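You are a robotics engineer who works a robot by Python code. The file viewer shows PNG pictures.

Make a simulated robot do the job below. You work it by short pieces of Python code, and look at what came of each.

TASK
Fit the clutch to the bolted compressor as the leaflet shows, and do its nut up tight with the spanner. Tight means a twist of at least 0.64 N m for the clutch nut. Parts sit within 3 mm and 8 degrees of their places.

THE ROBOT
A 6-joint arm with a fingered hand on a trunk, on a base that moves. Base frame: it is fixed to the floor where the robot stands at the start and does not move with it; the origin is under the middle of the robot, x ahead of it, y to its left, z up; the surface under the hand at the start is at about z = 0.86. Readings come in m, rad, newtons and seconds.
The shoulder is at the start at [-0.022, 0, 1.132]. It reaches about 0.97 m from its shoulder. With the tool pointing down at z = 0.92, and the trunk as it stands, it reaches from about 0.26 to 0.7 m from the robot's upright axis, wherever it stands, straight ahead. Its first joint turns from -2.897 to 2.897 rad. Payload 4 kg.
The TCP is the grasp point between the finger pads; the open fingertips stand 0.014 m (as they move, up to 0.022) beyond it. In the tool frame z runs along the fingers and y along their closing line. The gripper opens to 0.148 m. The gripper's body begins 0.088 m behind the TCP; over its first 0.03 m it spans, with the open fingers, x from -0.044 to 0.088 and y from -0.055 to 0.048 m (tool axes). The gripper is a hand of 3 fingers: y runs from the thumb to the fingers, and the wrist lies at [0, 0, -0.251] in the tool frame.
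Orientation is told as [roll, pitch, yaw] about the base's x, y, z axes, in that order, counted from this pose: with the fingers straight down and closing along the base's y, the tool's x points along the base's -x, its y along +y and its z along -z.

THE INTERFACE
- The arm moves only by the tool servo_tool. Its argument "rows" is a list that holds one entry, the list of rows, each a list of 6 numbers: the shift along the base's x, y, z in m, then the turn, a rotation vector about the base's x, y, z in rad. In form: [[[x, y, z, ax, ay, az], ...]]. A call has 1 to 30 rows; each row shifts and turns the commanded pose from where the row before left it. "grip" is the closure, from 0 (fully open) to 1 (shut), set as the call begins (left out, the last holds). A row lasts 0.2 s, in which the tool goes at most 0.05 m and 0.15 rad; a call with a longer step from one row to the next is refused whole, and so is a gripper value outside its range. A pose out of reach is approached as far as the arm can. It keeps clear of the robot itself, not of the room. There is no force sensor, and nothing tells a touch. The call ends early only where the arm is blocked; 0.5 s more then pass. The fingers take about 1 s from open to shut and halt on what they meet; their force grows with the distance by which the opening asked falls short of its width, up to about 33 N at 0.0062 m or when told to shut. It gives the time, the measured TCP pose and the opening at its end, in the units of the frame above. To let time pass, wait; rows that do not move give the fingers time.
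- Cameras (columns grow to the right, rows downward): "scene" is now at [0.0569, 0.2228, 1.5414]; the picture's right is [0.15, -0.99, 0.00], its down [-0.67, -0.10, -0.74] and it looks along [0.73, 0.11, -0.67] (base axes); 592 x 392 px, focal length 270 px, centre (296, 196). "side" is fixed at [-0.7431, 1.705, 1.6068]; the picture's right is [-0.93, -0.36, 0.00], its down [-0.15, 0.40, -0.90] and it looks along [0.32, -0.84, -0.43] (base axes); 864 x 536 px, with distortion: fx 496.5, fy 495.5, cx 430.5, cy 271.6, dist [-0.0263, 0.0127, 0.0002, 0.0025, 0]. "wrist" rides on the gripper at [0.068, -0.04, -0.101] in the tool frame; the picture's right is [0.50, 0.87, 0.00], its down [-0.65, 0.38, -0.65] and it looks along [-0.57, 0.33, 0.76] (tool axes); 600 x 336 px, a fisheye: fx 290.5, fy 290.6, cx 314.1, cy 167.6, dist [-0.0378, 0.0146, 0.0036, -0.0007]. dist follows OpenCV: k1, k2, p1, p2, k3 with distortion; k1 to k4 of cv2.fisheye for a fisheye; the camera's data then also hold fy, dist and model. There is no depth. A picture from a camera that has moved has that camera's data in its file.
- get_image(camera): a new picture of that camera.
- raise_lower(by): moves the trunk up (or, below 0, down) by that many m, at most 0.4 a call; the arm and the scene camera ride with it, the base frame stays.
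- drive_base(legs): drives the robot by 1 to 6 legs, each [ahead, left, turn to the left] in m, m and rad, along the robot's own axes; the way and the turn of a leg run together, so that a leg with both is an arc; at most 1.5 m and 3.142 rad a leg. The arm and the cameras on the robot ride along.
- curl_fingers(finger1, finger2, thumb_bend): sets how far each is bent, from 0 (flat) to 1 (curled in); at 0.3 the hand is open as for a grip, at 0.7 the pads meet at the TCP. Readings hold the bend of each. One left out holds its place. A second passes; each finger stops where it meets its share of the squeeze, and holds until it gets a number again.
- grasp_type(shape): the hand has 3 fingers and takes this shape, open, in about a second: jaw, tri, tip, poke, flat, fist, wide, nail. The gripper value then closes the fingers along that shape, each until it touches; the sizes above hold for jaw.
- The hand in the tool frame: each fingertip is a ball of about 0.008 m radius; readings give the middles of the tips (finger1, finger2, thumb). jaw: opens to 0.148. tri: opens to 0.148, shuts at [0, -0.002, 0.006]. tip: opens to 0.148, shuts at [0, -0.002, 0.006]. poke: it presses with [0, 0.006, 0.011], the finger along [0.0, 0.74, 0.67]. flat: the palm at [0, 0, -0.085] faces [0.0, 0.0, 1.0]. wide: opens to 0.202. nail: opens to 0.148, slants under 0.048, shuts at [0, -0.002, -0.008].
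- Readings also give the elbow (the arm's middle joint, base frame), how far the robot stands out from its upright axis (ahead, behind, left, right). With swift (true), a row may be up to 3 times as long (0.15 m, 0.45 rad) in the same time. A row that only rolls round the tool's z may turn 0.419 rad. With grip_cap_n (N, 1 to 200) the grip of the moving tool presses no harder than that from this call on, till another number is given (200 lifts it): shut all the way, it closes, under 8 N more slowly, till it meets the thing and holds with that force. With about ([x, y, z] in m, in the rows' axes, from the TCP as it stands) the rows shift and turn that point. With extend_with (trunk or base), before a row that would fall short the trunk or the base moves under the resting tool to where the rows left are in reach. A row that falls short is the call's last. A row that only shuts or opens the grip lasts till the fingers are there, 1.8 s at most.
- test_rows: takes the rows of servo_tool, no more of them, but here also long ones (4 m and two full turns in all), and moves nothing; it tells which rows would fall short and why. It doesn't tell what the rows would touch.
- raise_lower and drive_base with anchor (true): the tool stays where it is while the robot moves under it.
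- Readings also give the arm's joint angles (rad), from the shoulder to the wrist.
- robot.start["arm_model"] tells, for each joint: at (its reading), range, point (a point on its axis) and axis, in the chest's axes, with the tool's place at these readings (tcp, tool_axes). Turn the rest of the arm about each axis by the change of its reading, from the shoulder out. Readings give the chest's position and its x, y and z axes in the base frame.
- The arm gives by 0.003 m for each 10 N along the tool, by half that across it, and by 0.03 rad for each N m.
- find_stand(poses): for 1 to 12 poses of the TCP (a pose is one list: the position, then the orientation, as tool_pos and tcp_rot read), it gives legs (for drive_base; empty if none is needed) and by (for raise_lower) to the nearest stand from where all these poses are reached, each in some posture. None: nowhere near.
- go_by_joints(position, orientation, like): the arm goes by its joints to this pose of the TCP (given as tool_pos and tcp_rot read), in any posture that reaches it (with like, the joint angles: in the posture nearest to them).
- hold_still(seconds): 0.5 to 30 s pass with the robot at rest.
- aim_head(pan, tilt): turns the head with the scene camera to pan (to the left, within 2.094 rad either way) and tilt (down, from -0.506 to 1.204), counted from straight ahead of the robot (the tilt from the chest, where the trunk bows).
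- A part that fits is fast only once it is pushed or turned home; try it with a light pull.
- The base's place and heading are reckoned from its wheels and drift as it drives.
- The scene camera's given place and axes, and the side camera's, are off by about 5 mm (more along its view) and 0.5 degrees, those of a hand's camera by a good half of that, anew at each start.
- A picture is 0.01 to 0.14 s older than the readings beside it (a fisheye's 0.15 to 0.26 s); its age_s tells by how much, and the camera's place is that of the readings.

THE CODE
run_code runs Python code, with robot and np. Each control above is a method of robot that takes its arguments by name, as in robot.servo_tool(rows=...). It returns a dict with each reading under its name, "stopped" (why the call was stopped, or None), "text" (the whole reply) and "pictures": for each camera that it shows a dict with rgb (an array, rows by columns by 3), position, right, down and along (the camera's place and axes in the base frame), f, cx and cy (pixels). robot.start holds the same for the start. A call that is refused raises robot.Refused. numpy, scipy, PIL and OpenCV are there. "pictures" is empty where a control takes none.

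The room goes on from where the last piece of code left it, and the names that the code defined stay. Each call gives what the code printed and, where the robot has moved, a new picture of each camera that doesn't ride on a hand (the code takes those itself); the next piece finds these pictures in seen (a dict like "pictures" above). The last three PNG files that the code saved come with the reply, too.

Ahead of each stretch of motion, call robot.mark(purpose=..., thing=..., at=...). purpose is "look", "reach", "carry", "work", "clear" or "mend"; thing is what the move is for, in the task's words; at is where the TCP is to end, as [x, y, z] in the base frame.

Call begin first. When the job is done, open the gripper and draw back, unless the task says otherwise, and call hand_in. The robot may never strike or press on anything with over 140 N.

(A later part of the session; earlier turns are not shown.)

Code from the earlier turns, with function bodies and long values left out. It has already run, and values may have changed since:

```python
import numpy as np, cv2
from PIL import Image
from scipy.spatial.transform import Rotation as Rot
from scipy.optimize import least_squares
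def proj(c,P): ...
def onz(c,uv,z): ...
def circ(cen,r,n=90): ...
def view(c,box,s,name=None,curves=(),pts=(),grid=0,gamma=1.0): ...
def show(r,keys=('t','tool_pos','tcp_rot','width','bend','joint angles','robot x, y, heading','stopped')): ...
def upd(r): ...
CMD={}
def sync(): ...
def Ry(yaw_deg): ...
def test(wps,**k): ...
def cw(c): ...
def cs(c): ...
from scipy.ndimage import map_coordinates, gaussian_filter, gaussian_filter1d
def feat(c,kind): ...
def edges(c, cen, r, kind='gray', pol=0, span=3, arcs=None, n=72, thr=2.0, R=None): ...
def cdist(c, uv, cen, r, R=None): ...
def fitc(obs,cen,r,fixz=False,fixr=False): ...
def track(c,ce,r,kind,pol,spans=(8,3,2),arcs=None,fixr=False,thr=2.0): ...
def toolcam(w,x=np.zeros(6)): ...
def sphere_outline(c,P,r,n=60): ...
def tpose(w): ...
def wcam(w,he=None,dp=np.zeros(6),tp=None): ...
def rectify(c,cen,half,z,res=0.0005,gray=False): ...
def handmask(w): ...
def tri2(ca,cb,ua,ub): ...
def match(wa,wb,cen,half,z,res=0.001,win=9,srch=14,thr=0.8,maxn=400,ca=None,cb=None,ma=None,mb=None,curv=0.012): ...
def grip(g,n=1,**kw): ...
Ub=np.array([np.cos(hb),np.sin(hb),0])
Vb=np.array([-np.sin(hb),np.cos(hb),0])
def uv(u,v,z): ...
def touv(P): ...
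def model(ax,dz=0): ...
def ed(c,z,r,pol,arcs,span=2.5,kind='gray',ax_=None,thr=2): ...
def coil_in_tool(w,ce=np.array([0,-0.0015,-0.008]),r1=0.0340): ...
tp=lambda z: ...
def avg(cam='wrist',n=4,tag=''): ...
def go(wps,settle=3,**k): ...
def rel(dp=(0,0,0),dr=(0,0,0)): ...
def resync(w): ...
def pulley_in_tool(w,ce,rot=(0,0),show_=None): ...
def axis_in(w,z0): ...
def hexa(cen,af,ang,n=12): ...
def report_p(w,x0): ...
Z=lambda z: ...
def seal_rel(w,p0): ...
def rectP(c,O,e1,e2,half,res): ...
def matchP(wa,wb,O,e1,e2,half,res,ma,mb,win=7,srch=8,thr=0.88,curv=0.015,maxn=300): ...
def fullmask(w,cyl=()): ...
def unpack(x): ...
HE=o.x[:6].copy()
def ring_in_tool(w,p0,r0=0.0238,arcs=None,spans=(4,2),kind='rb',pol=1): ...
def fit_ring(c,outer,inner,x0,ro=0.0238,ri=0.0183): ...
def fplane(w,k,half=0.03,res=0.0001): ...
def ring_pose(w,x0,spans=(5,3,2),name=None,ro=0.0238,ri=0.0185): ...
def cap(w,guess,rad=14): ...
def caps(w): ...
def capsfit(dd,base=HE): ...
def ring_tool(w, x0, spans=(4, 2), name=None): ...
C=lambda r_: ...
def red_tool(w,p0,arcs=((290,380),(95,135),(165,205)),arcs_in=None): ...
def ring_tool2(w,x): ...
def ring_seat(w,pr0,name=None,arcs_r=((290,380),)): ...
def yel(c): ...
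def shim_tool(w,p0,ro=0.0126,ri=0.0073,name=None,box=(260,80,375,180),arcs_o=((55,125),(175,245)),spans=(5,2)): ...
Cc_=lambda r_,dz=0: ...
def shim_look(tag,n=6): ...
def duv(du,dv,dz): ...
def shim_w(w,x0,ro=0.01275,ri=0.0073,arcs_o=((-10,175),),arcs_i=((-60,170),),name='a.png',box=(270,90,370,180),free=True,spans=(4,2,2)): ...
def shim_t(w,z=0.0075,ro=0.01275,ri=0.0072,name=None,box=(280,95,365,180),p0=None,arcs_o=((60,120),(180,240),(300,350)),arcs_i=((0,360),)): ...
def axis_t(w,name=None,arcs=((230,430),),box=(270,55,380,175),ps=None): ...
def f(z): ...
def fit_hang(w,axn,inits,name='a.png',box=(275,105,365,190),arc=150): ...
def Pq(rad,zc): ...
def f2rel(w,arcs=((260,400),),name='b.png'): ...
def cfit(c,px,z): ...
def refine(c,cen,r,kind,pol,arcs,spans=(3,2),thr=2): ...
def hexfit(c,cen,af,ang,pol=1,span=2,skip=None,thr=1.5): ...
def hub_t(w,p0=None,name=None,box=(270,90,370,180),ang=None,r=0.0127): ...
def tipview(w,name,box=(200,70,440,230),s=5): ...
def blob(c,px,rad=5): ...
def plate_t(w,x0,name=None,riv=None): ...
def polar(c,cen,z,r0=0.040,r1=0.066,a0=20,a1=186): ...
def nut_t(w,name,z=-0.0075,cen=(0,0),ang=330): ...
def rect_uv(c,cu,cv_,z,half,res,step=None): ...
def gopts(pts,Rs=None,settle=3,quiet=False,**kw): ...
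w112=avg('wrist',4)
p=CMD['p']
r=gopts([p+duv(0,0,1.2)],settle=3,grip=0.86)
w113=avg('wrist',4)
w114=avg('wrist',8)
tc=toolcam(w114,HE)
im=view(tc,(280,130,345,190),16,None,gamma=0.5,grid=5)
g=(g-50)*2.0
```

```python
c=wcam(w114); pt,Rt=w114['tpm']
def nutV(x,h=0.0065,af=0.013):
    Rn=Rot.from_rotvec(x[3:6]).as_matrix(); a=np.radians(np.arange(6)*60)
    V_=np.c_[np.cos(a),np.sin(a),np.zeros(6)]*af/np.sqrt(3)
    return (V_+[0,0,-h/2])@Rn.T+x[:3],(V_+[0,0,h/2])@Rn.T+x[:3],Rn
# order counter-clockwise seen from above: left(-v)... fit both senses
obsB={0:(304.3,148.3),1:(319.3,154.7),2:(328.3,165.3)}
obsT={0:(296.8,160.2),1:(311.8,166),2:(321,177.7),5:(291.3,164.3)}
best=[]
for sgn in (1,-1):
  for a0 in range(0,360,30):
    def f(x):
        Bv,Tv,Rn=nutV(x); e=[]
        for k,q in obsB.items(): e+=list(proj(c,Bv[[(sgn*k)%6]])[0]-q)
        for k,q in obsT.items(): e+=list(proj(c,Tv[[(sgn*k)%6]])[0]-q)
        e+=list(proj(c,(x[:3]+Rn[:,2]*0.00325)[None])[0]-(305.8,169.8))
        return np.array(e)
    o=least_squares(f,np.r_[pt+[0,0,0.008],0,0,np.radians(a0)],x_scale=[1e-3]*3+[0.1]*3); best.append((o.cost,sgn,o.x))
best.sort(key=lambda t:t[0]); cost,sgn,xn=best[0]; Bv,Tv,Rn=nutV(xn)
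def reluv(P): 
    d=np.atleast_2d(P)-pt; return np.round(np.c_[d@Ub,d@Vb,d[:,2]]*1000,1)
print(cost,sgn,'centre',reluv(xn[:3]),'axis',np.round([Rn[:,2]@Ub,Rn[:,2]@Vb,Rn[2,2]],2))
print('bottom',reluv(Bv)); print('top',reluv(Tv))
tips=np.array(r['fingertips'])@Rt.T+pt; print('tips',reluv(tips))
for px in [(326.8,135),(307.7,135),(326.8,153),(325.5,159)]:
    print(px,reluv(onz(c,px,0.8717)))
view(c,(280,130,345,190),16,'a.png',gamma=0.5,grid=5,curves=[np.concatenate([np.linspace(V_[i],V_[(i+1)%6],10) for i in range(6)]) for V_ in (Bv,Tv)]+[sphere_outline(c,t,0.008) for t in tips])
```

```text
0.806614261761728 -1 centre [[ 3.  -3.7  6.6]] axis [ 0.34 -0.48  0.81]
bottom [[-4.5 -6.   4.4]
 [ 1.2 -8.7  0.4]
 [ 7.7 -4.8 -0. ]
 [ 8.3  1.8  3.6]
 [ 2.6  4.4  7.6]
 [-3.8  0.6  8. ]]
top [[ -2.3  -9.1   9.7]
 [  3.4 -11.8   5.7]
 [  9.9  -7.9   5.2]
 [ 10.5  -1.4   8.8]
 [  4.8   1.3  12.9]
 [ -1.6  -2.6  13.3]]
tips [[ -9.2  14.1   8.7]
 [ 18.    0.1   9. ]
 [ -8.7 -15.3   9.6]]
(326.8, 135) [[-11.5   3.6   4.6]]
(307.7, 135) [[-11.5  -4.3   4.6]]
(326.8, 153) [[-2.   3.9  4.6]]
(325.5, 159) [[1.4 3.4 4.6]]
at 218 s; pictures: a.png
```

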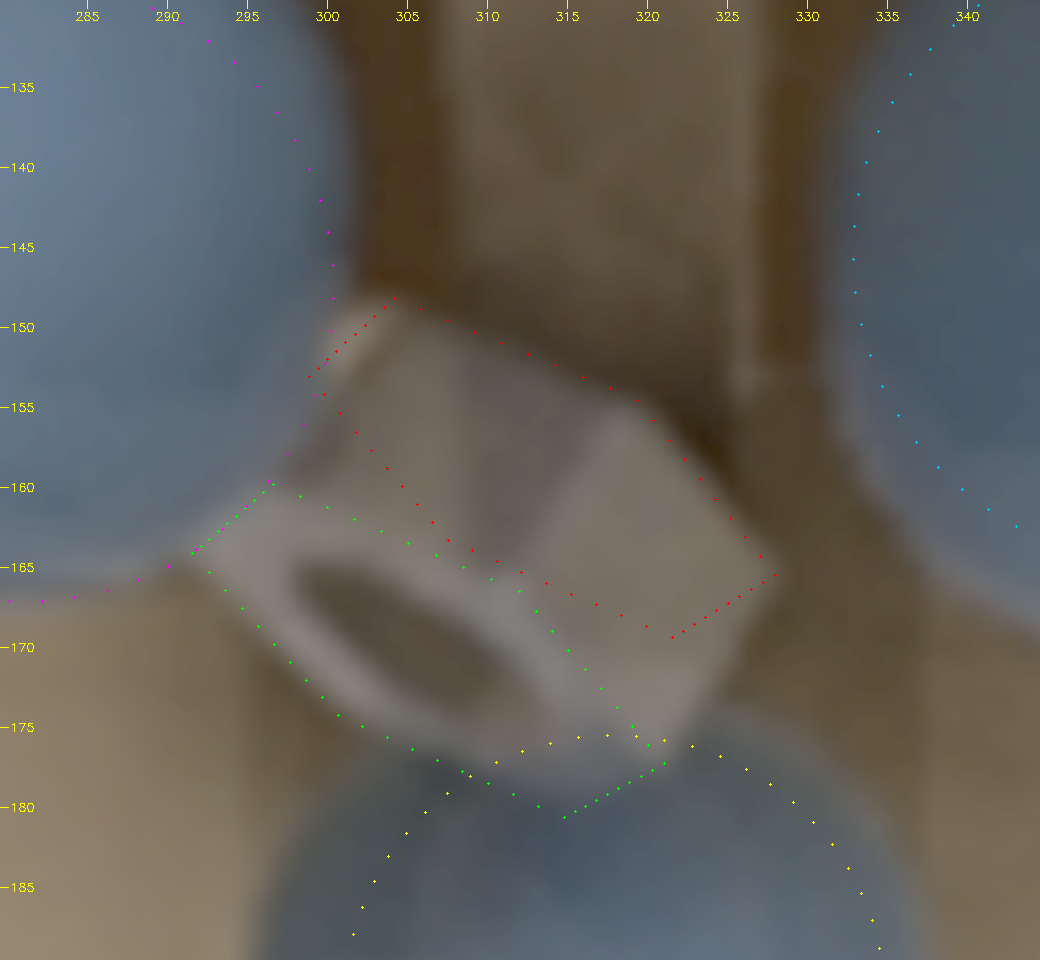

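```python
r=gopts([CMD['p']],settle=2,grip=0.895,grip_cap_n=2)
print(r['fingertips'])
def look(name='a.png',box=(280,125,350,190)):
    w=avg('wrist',6); wcam(w); tc=toolcam(w,HE)
    im=view(tc,box,14,None,gamma=0.5,grid=5); g=(im.astype(float)-50)*1.8
    Image.fromarray(np.clip(g,0,255).astype(np.uint8)).save(name); print('tcp uv',touv(w['tpm'][0]),'cmd',touv(CMD['p'])); return w
w115=look()
```

```text
t: 218.7 | tool_pos: [0.4257, 0.4494, 0.8667] | tcp_rot: [0.0, 0.003, -0.333] | width: 0.0172 | bend: [0.72, 0.71, 0.59] | joint angles: [0.173, 0.452, 0.0, 2.19, 0.061, 0.379, -1.278] | robot x, y, heading: [0.0491, 0.4489, 0.182] | stopped: None
   err mm [-1.3 -0.8 -0.2] rot mrad [ 1.  3. -1.]
[[0.0135, 0.0083, -0.0092], [-0.0139, 0.0084, -0.0086], [0.0003, -0.0158, -0.0081]]
tcp uv [0.5036 0.3619 0.8671] cmd [0.504  0.362  0.8669]
at 219 s; pictures: scene, side, a.png
```

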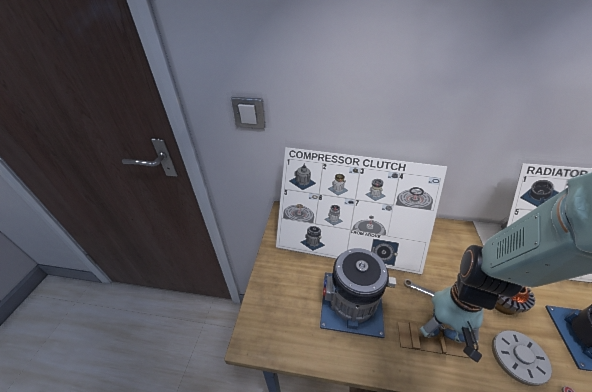

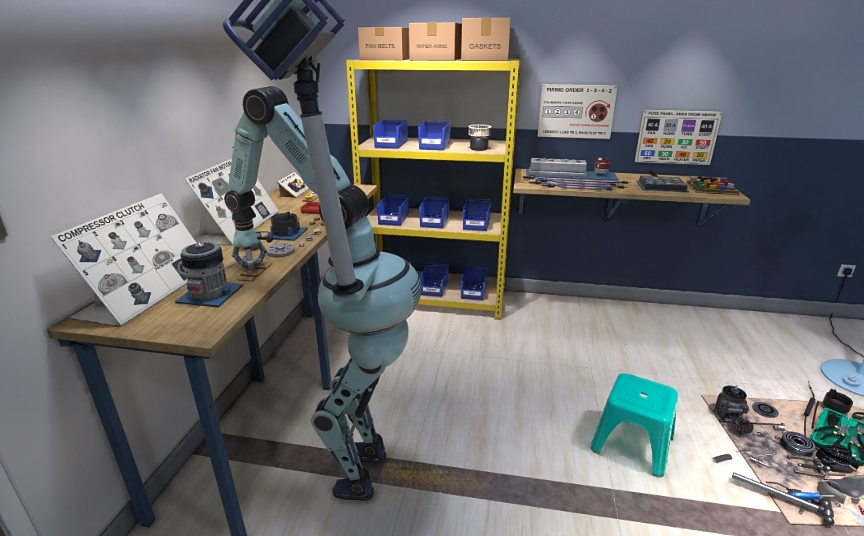

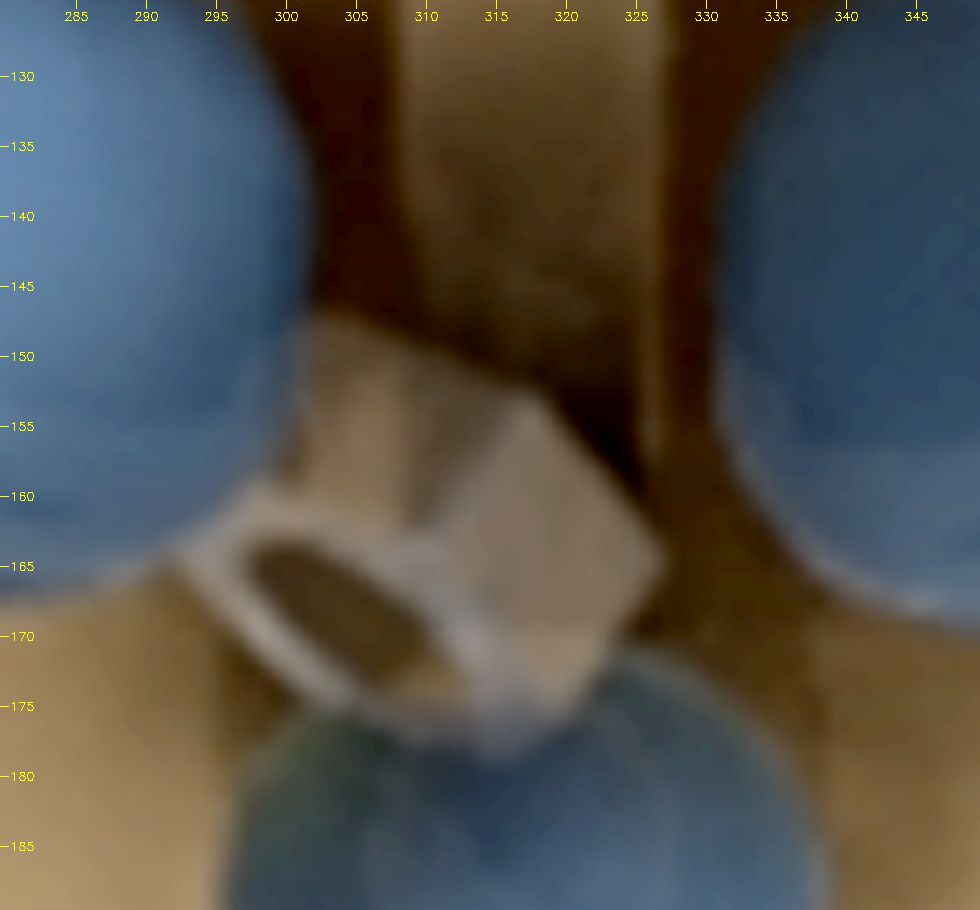

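```python
p=CMD['p']
r=gopts([p+duv(-1,1.5,1.5),p+duv(-2.3,3,2.6),p+duv(-4,3.6,2.8),p+duv(-5,3.8,2.8)],settle=3)
print(r['fingertips'])
w116=look()
```

```text
t: 220.2 | tool_pos: [0.4205, 0.4517, 0.8707] | tcp_rot: [0.0, 0.003, -0.333] | width: 0.0158 | bend: [0.71, 0.71, 0.59] | joint angles: [0.166, 0.44, 0.0, 2.21, 0.059, 0.374, -1.271] | robot x, y, heading: [0.0491, 0.449, 0.182] | stopped: None
   err mm [-0.9 -1.3  1. ] rot mrad [ 1.  3. -1.]
[[0.013, 0.0081, -0.0083], [-0.014, 0.0076, -0.0078], [0.0001, -0.0167, -0.0072]]
tcp uv [0.4983 0.3648 0.8704] cmd [0.499  0.3658 0.8697]
at 220 s; pictures: scene, side, a.png
```

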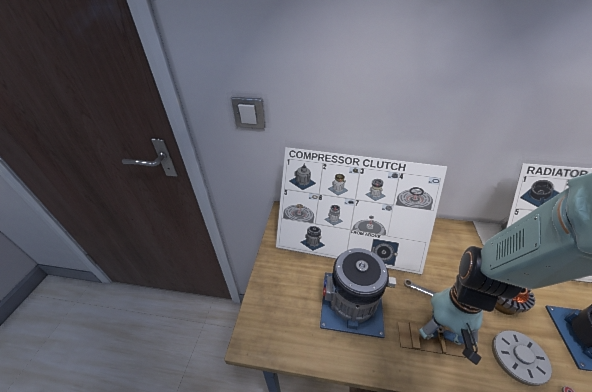

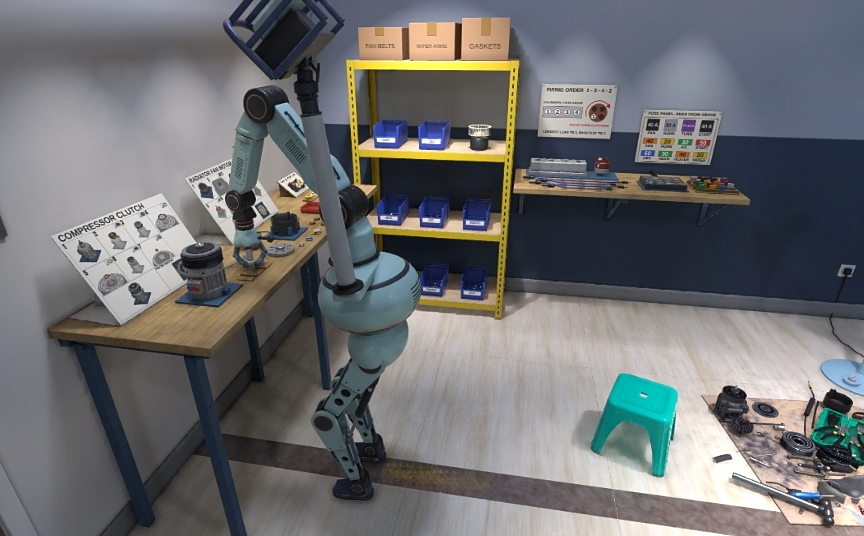

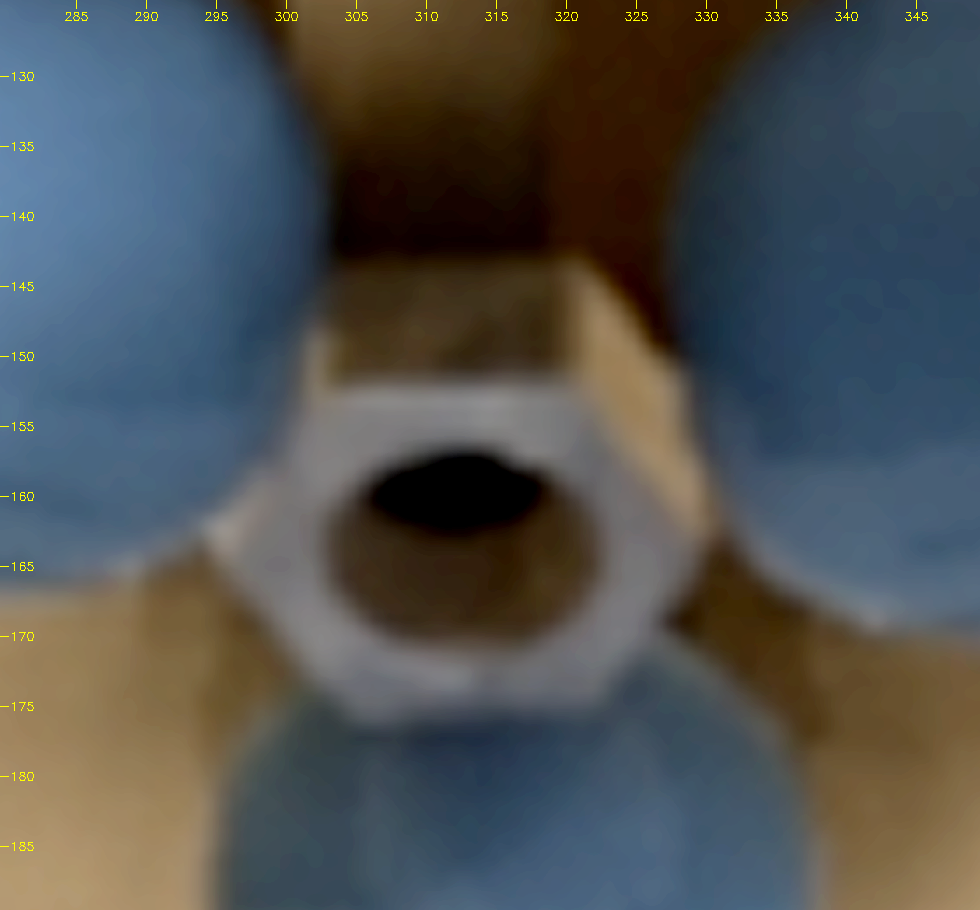

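```python
p=CMD['p']; tg=uv(0.5012,0.3622,0.8672)
r=gopts([p,p*0.5+tg*0.5+[0,0,0.0008],tg],settle=3,grip=0.865)
print(r['fingertips'])
w117=look()
```

```text
t: 221.8 | tool_pos: [0.4233, 0.4508, 0.8678] | tcp_rot: [0.0, 0.003, -0.333] | width: 0.0197 | bend: [0.7, 0.7, 0.58] | joint angles: [0.175, 0.449, 0.0, 2.201, 0.063, 0.372, -1.281] | robot x, y, heading: [0.0491, 0.449, 0.182] | stopped: None
   err mm [-0.9  0.9  0.6] rot mrad [ 1.  3. -1.]
[[0.0166, 0.0088, -0.0081], [-0.0163, 0.0088, -0.0078], [0.0004, -0.018, -0.0077]]
tcp uv [0.5    0.3622 0.8667] cmd [0.5012 0.3622 0.8672]
at 222 s; pictures: scene, side, a.png
```

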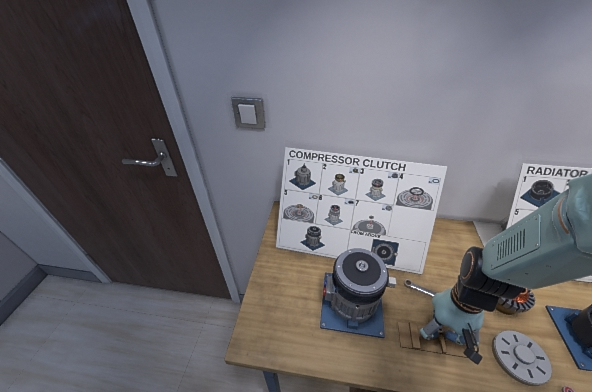

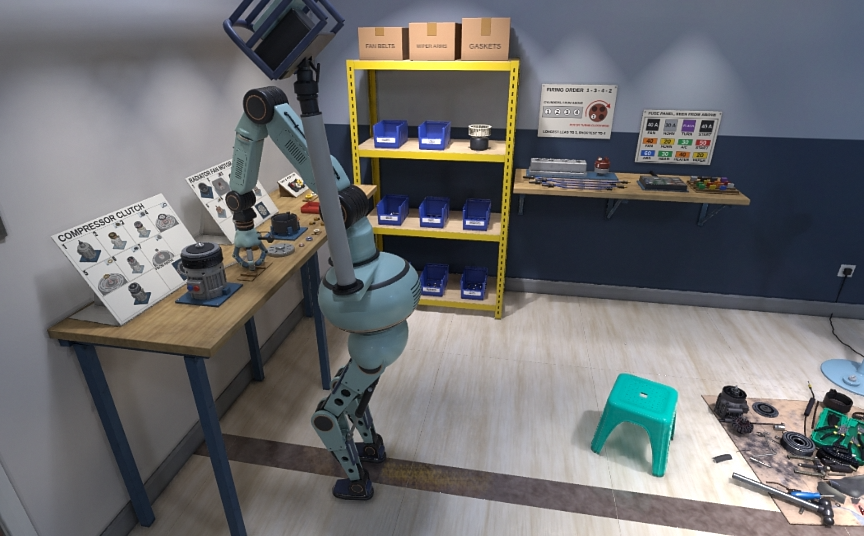

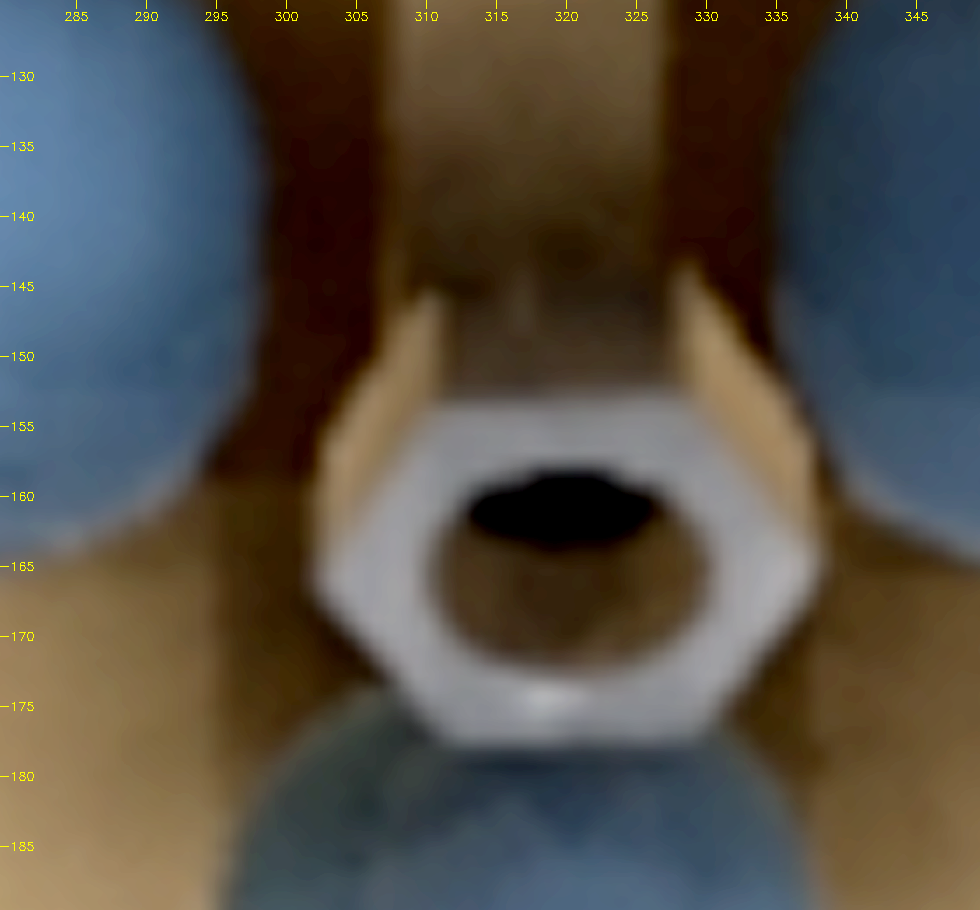

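```python
r=gopts([CMD['p']],settle=1,grip=1.0,grip_cap_n=4)
print(r['fingertips'])
w118=look('b.png'); nut_t(w118,'a.png',z=-0.0112)
```

```text
t: 223.0 | tool_pos: [0.4235, 0.4509, 0.8678] | tcp_rot: [0.0, 0.003, -0.333] | width: 0.0097 | bend: [0.73, 0.72, 0.61] | joint angles: [0.175, 0.449, 0.0, 2.201, 0.061, 0.372, -1.281] | robot x, y, heading: [0.0491, 0.449, 0.182] | stopped: None
   err mm [-0.7  1.   0.6] rot mrad [ 1.  3. -1.]
[[0.0112, 0.0062, -0.0082], [-0.0108, 0.0059, -0.0073], [-0.001, -0.0128, -0.008]]
tcp uv [0.5002 0.3622 0.8667] cmd [0.5012 0.3622 0.8672]
at 223 s; pictures: scene, side, b.png, a.png
```

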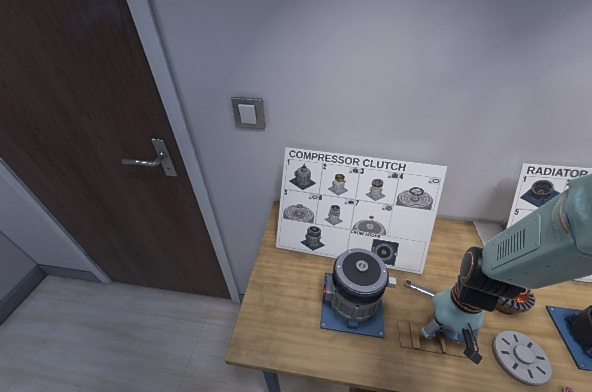

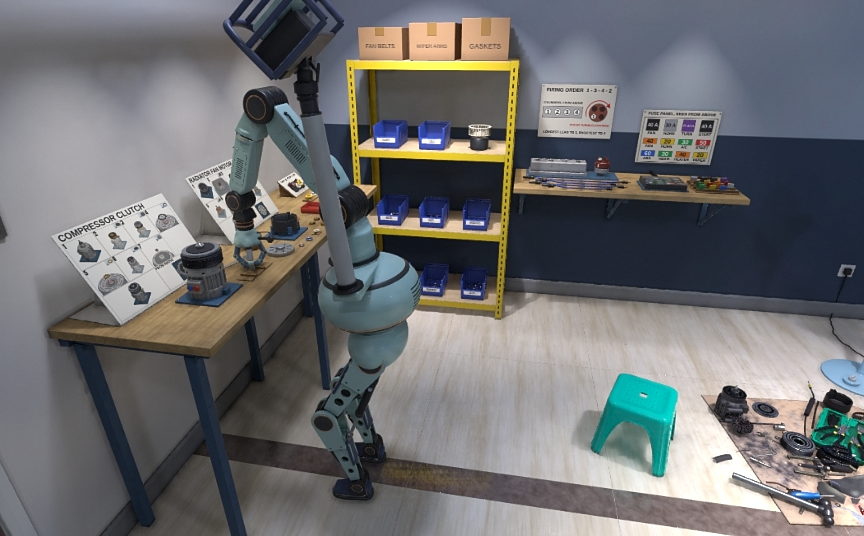

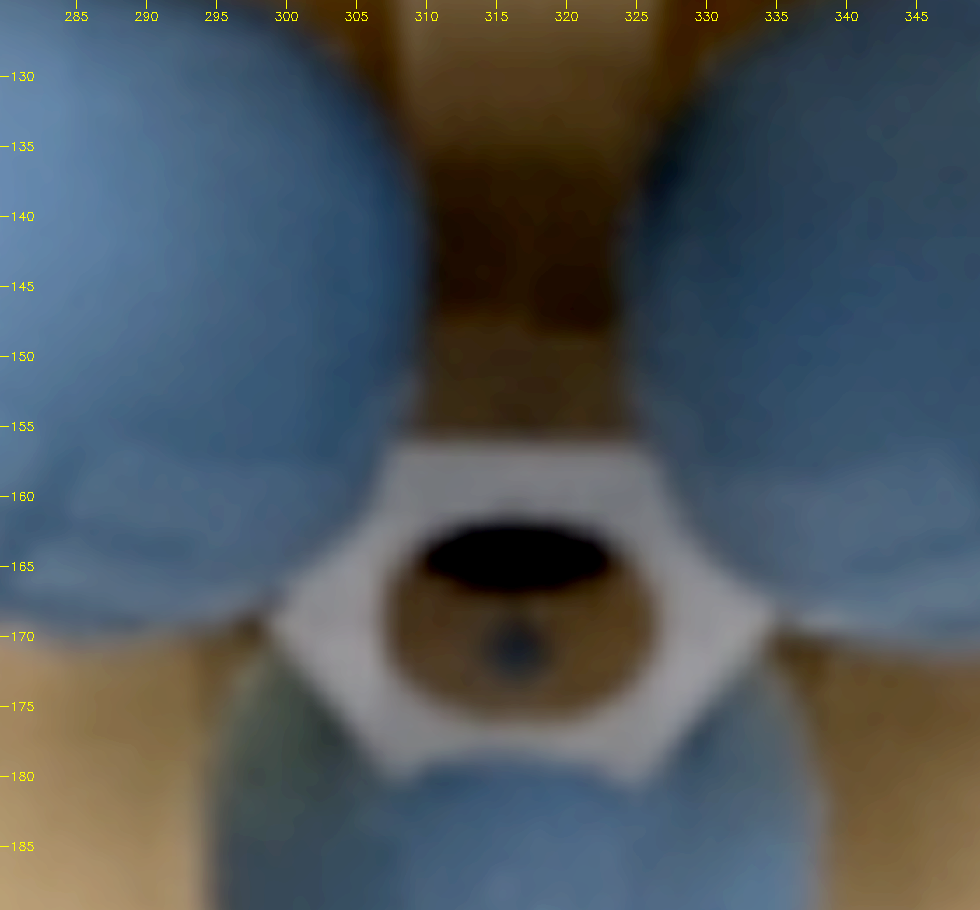

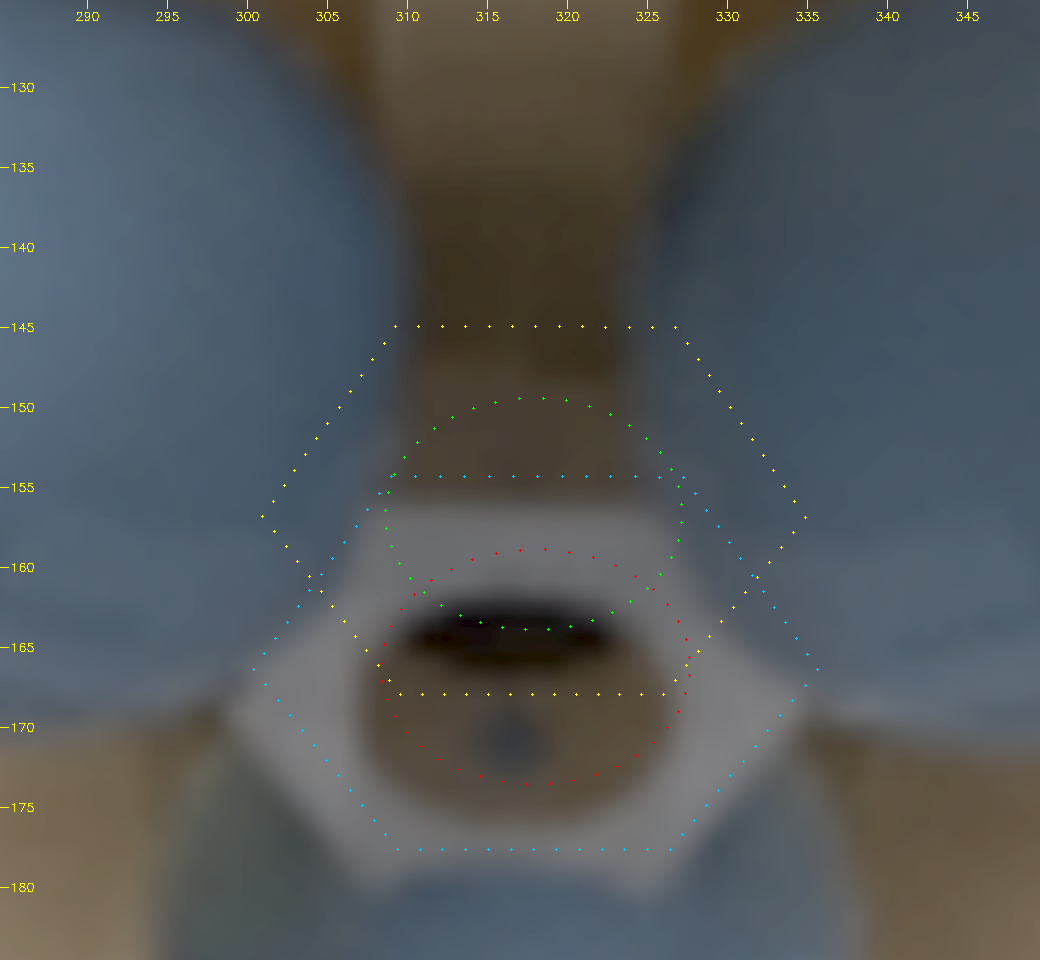

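```python
AX=np.array([0.4245,0.6560,0.])
robot.mark(purpose='carry',thing='clutch nut',at=[0.4245,0.6560,1.04])
p=CMD['p']
r=gopts([p+duv(0,0,6),p+duv(0,0,14),p+duv(0,0,26),p+duv(0,0,36)],settle=3)
print(r['fingertips'])
w119=look('b.png'); nut_t(w119,'a.png',z=-0.0112)
```

```text
t: 224.5 | tool_pos: [0.4241, 0.4499, 0.9023] | tcp_rot: [0.0, 0.003, -0.333] | width: 0.0097 | bend: [0.73, 0.73, 0.61] | joint angles: [0.176, 0.361, 0.0, 2.199, 0.051, 0.463, -1.271] | robot x, y, heading: [0.0491, 0.449, 0.182] | stopped: None
   err mm [-0.1 -0.  -0.9] rot mrad [ 1.  3. -1.]
[[0.0112, 0.0062, -0.0082], [-0.0108, 0.0059, -0.0073], [-0.001, -0.0128, -0.008]]
tcp uv [0.5006 0.361  0.9025] cmd [0.5012 0.3622 0.9032]
at 225 s; pictures: scene, side, b.png, a.png
```

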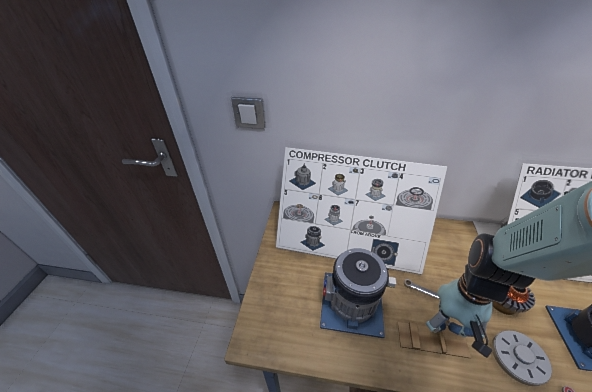

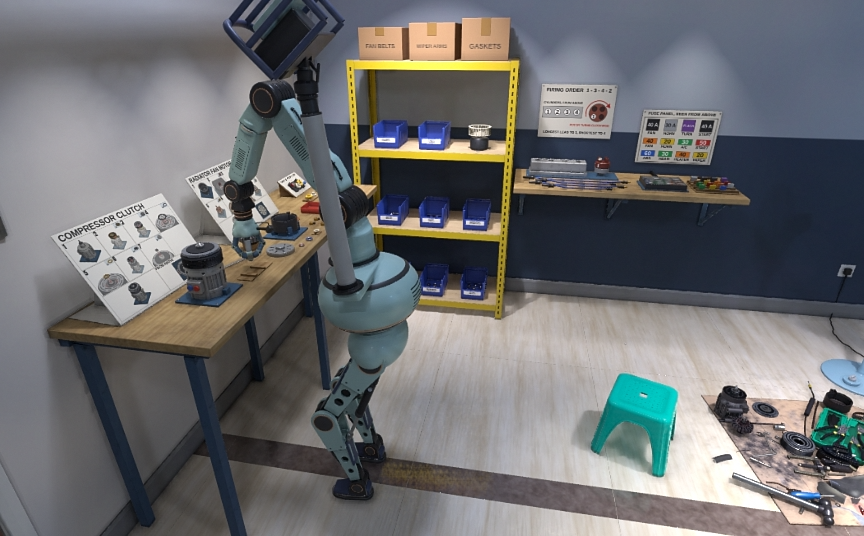

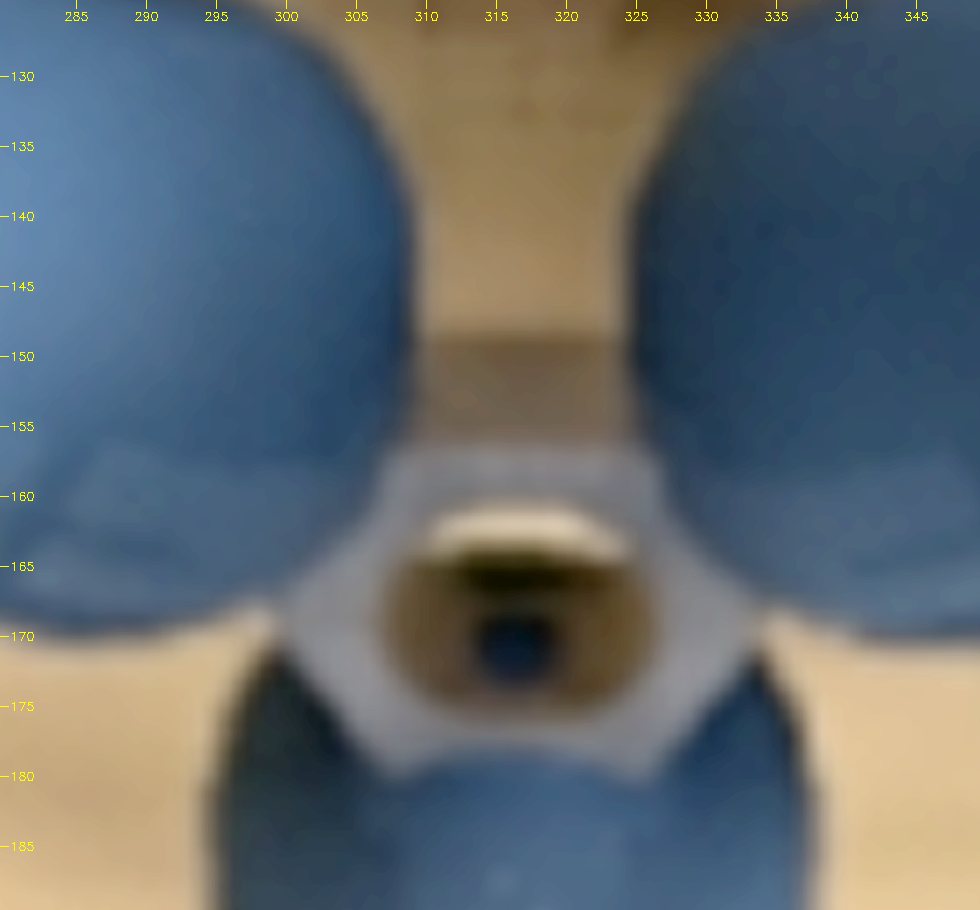

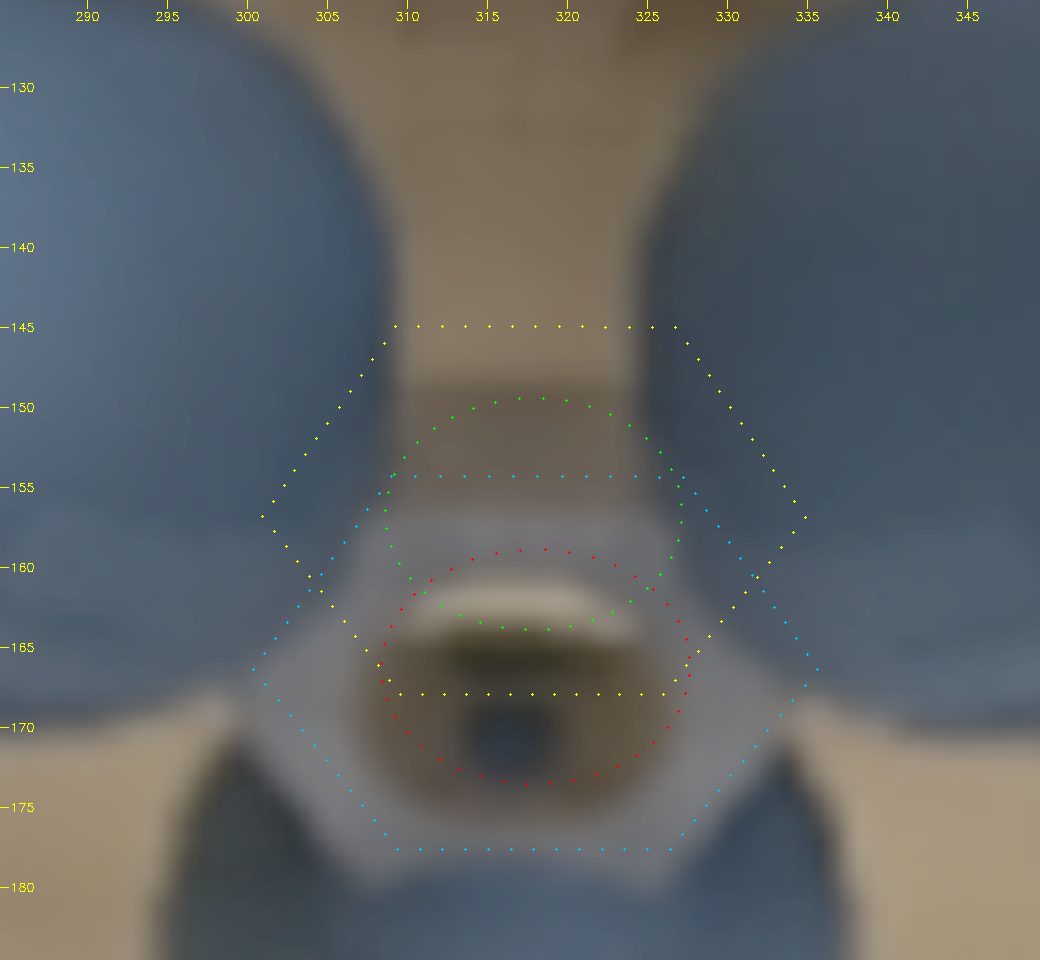

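```python
wps=[(uv(0.505,0.375,0.99),Ry(15)),(uv(0.518,0.44,1.075),Ry(55)),(AX+[0,-0.015,1.078],Ry(100)),(AX+[0,-0.0005,1.056],Ry(105))]
print(test(wps))
r=go(wps,v=0.04,w=0.145)
print(r['fingertips'])
w120=look('b.png',box=(280,105,350,190)); 
c=wcam(w120)
view(c,(255,70,385,200),8,'a.png',gamma=0.6,grid=10,curves=[circ(AX+[0,0,1.032],0.0127,60),circ(AX+[0,0,1.0425],0.004,30)])
```

```text
every row is in reach
fingertips at the last pose, as now bent (base frame): [[0.421, 0.643, 1.064], [0.415, 0.664, 1.064], [0.436, 0.658, 1.064]]
None
t: 228.5 | tool_pos: [0.4245, 0.6564, 1.0573] | tcp_rot: [0.003, -0.002, 1.824] | width: 0.0108 | bend: [0.73, 0.73, 0.61] | joint angles: [-0.325, 0.178, 0.0, 1.899, -0.047, 0.944, -2.862] | robot x, y, heading: [0.0491, 0.449, 0.182] | stopped: None
   err mm [0.  0.9 1.3] rot mrad [ 1.  3. -9.]
[[0.0113, 0.0063, -0.0094], [-0.0108, 0.0059, -0.0073], [0.0005, -0.0117, -0.0093]]
tcp uv [0.54   0.5654 1.0571] cmd [0.5401 0.5641 1.056 ]
at 229 s; pictures: scene, side, b.png, a.png
```

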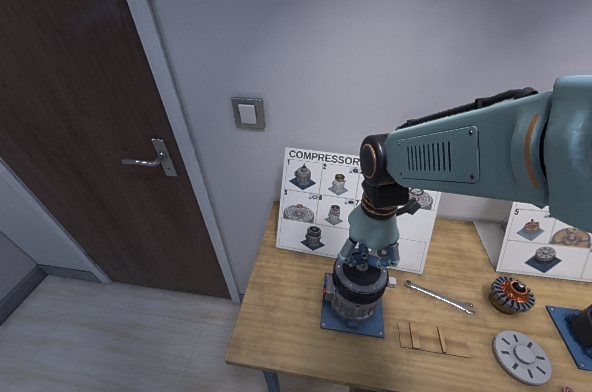

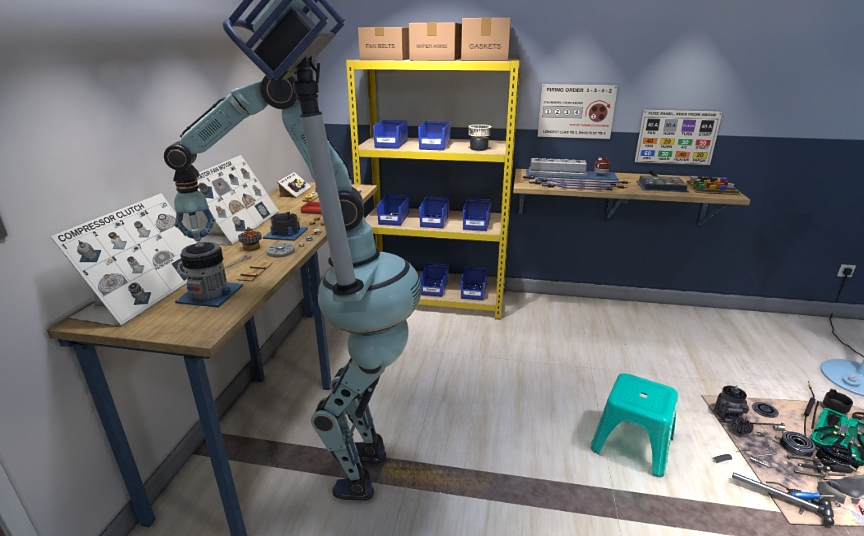

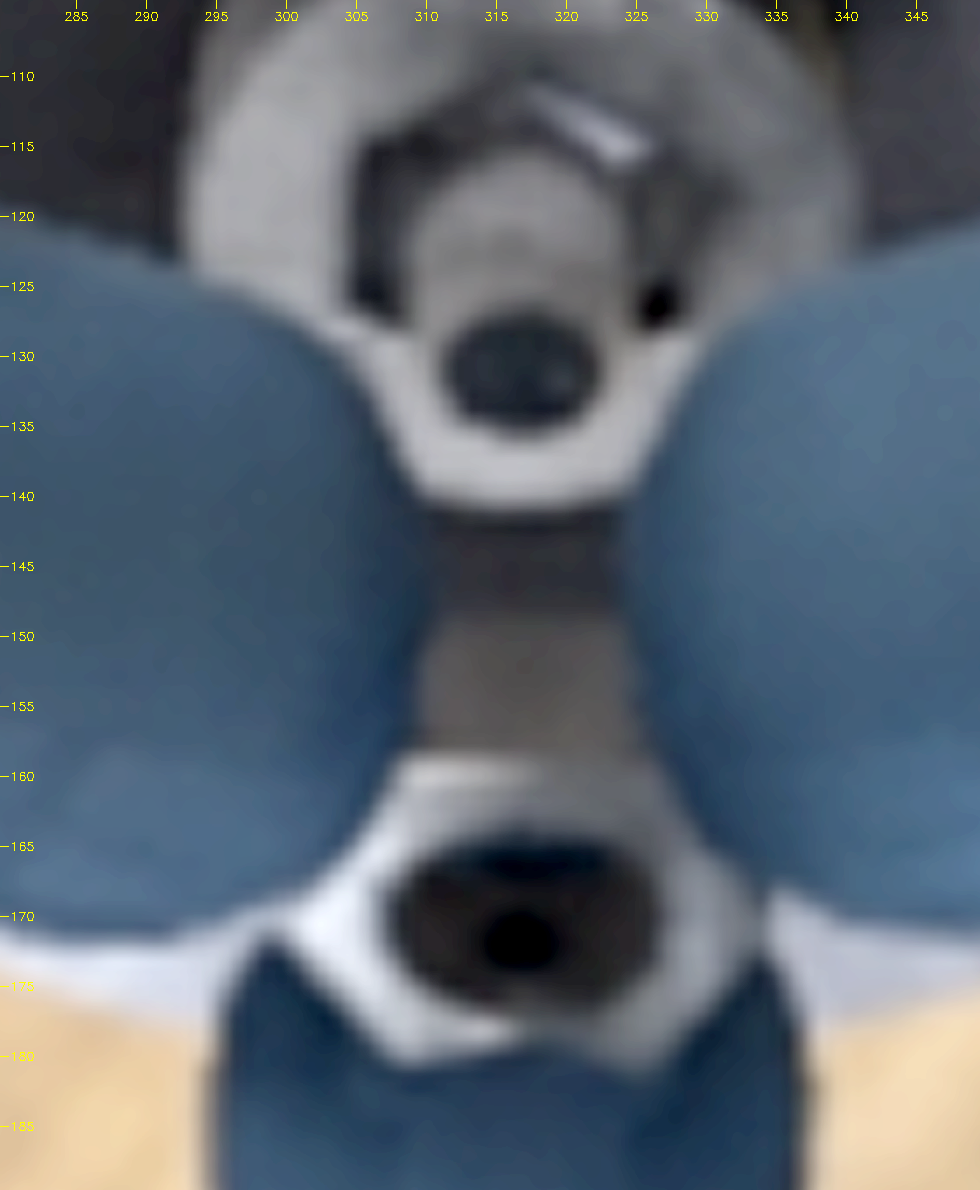

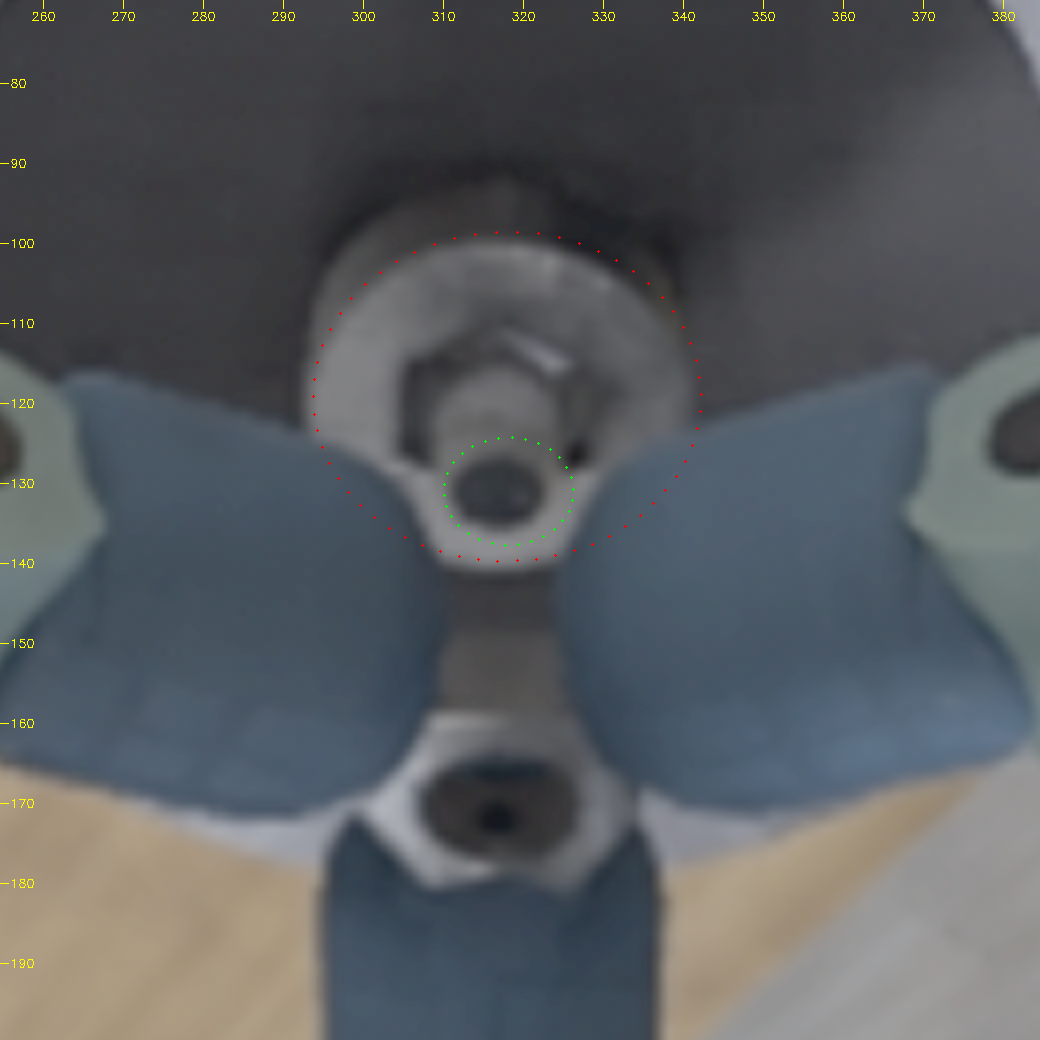

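```python
def nutfit(w,z0=-0.012,name='a.png',rh=0.0042,box=(290,135,345,190)):
    tc=toolcam(w,HE); F=feat(tc,'gray'); from scipy.ndimage import map_coordinates,gaussian_filter1d
    x=np.array([0,0,z0,0,0,0.]) 
    return tc
def ellipse(w,c0,rad=(9.7,7.0),pol=1,arcs=None):
    F=cv2.cvtColor(w['rgb'],cv2.COLOR_RGB2GRAY).astype(float); c0=np.array(c0,float); a,b=rad
    for it in range(3):
        E=[]
        for t in np.radians(np.arange(0,360,8)):
            s=np.linspace(0.72,1.28,57); q=c0+np.c_[a*np.cos(t)*s,b*np.sin(t)*s]
            pr=map_coordinates(F,[q[:,1],q[:,0]],order=3); g=gaussian_filter1d(pr,2,order=1)*pol; i=np.argmax(g[3:-3])+3
            if 3<i<53: E.append(q[i])
        E=np.array(E)
        def f(y):
            d=E-y[:2]; cs_,sn=np.cos(y[4]),np.sin(y[4]); X_=d@[cs_,sn]; Y_=d@[-sn,cs_]
            return (np.hypot(X_/y[2],Y_/y[3])-1)*8
        o=least_squares(f,np.r_[c0,a,b,0],loss='soft_l1',f_scale=0.15); c0=o.x[:2]; a,b=o.x[2:4]
    return o.x,E,np.median(np.abs(o.fun))
for nm,w,c0 in (('117',w117,(320.2,165.3)),('118',w118,(316.7,169)),('119',w119,(316.7,169)),('120',w120,(317,170.5))):
    x,E,e=ellipse(w,c0); print(nm,x.round(2),'ratio',(x[3]/x[2]).round(3),'ang',np.degrees(np.arccos(x[3]/x[2])).round(1),e.round(2))
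x,E,e=ellipse(w120,(316.8,131.3),(5.6,4.5)); print('tip',x.round(2),e)
tc=toolcam(w120,HE); pt,Rt=w120['tpm']
for z in (0.0135,0.0146,0.0155): print('thread top in tool at z',z,(onz(tc,x[:2],z)*1000).round(2))
for z in (-0.011,-0.012,-0.013,-0.014): print('nut top in tool at z',z,(onz(tc,(317,170.5),z)*1000).round(2))
```

```text
117 [320.16 165.52  10.28   7.56  -0.01] ratio 0.736 ang 42.6 0.1
118 [316.62 168.98  10.12   7.42   0.03] ratio 0.733 ang 42.9 0.08
119 [316.53 169.64  10.15   6.44   0.05] ratio 0.635 ang 50.6 0.13
120 [316.9  170.55  10.53   6.92   0.02] ratio 0.657 ang 48.9 0.16
tip [316.74 131.27   5.98   4.68   0.03] 0.14192581068656374
thread top in tool at z 0.0135 [ 1.03 -1.08 13.5 ]
thread top in tool at z 0.0146 [ 0.4  -0.71 14.6 ]
thread top in tool at z 0.0155 [-0.11 -0.4  15.5 ]
nut top in tool at z -0.011 [ -2.39   0.91 -11.  ]
nut top in tool at z -0.012 [ -1.64   0.46 -12.  ]
nut top in tool at z -0.013 [ -0.88   0.02 -13.  ]
nut top in tool at z -0.014 [ -0.12  -0.43 -14.  ]
at 229 s; pictures: none, as the robot has not moved
```

```python
x=plate_t(w120,[0,0,0.025,0,0],None)
p=CMD['p']
r=gopts([p+[0,0,-0.006],p+[0,0,-0.013],p+[0,0,-0.0175]],settle=3)
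print(r['fingertips'])
w121=look('b.png',box=(280,115,350,190))
x=plate_t(w121,[0,0,0.007,0,0],'a.png')
```

```text
plate in tool [ 0.0009 -0.0011  0.0224] tilt deg [ 1.13 -1.85] 0.18 11 20
t: 229.8 | tool_pos: [0.4223, 0.656, 1.0366] | tcp_rot: [0.003, -0.002, 1.824] | width: 0.0102 | bend: [0.72, 0.73, 0.61] | joint angles: [-0.323, 0.199, 0.0, 1.932, -0.047, 0.894, -2.861] | robot x, y, heading: [0.0491, 0.449, 0.182] | stopped: None
   err mm [-2.2  0.5 -1.9] rot mrad [ 1.  3. -9.]
[[0.0112, 0.0059, -0.0079], [-0.0108, 0.0059, -0.0073], [0.0, -0.0135, -0.0077]]
tcp uv [0.5375 0.5643 1.0379] cmd [0.5401 0.5641 1.0385]
plate in tool [-0.0002 -0.0033  0.0052] tilt deg [0.43 0.95] 0.2 11 32
at 230 s; pictures: scene, side, b.png, a.png
```

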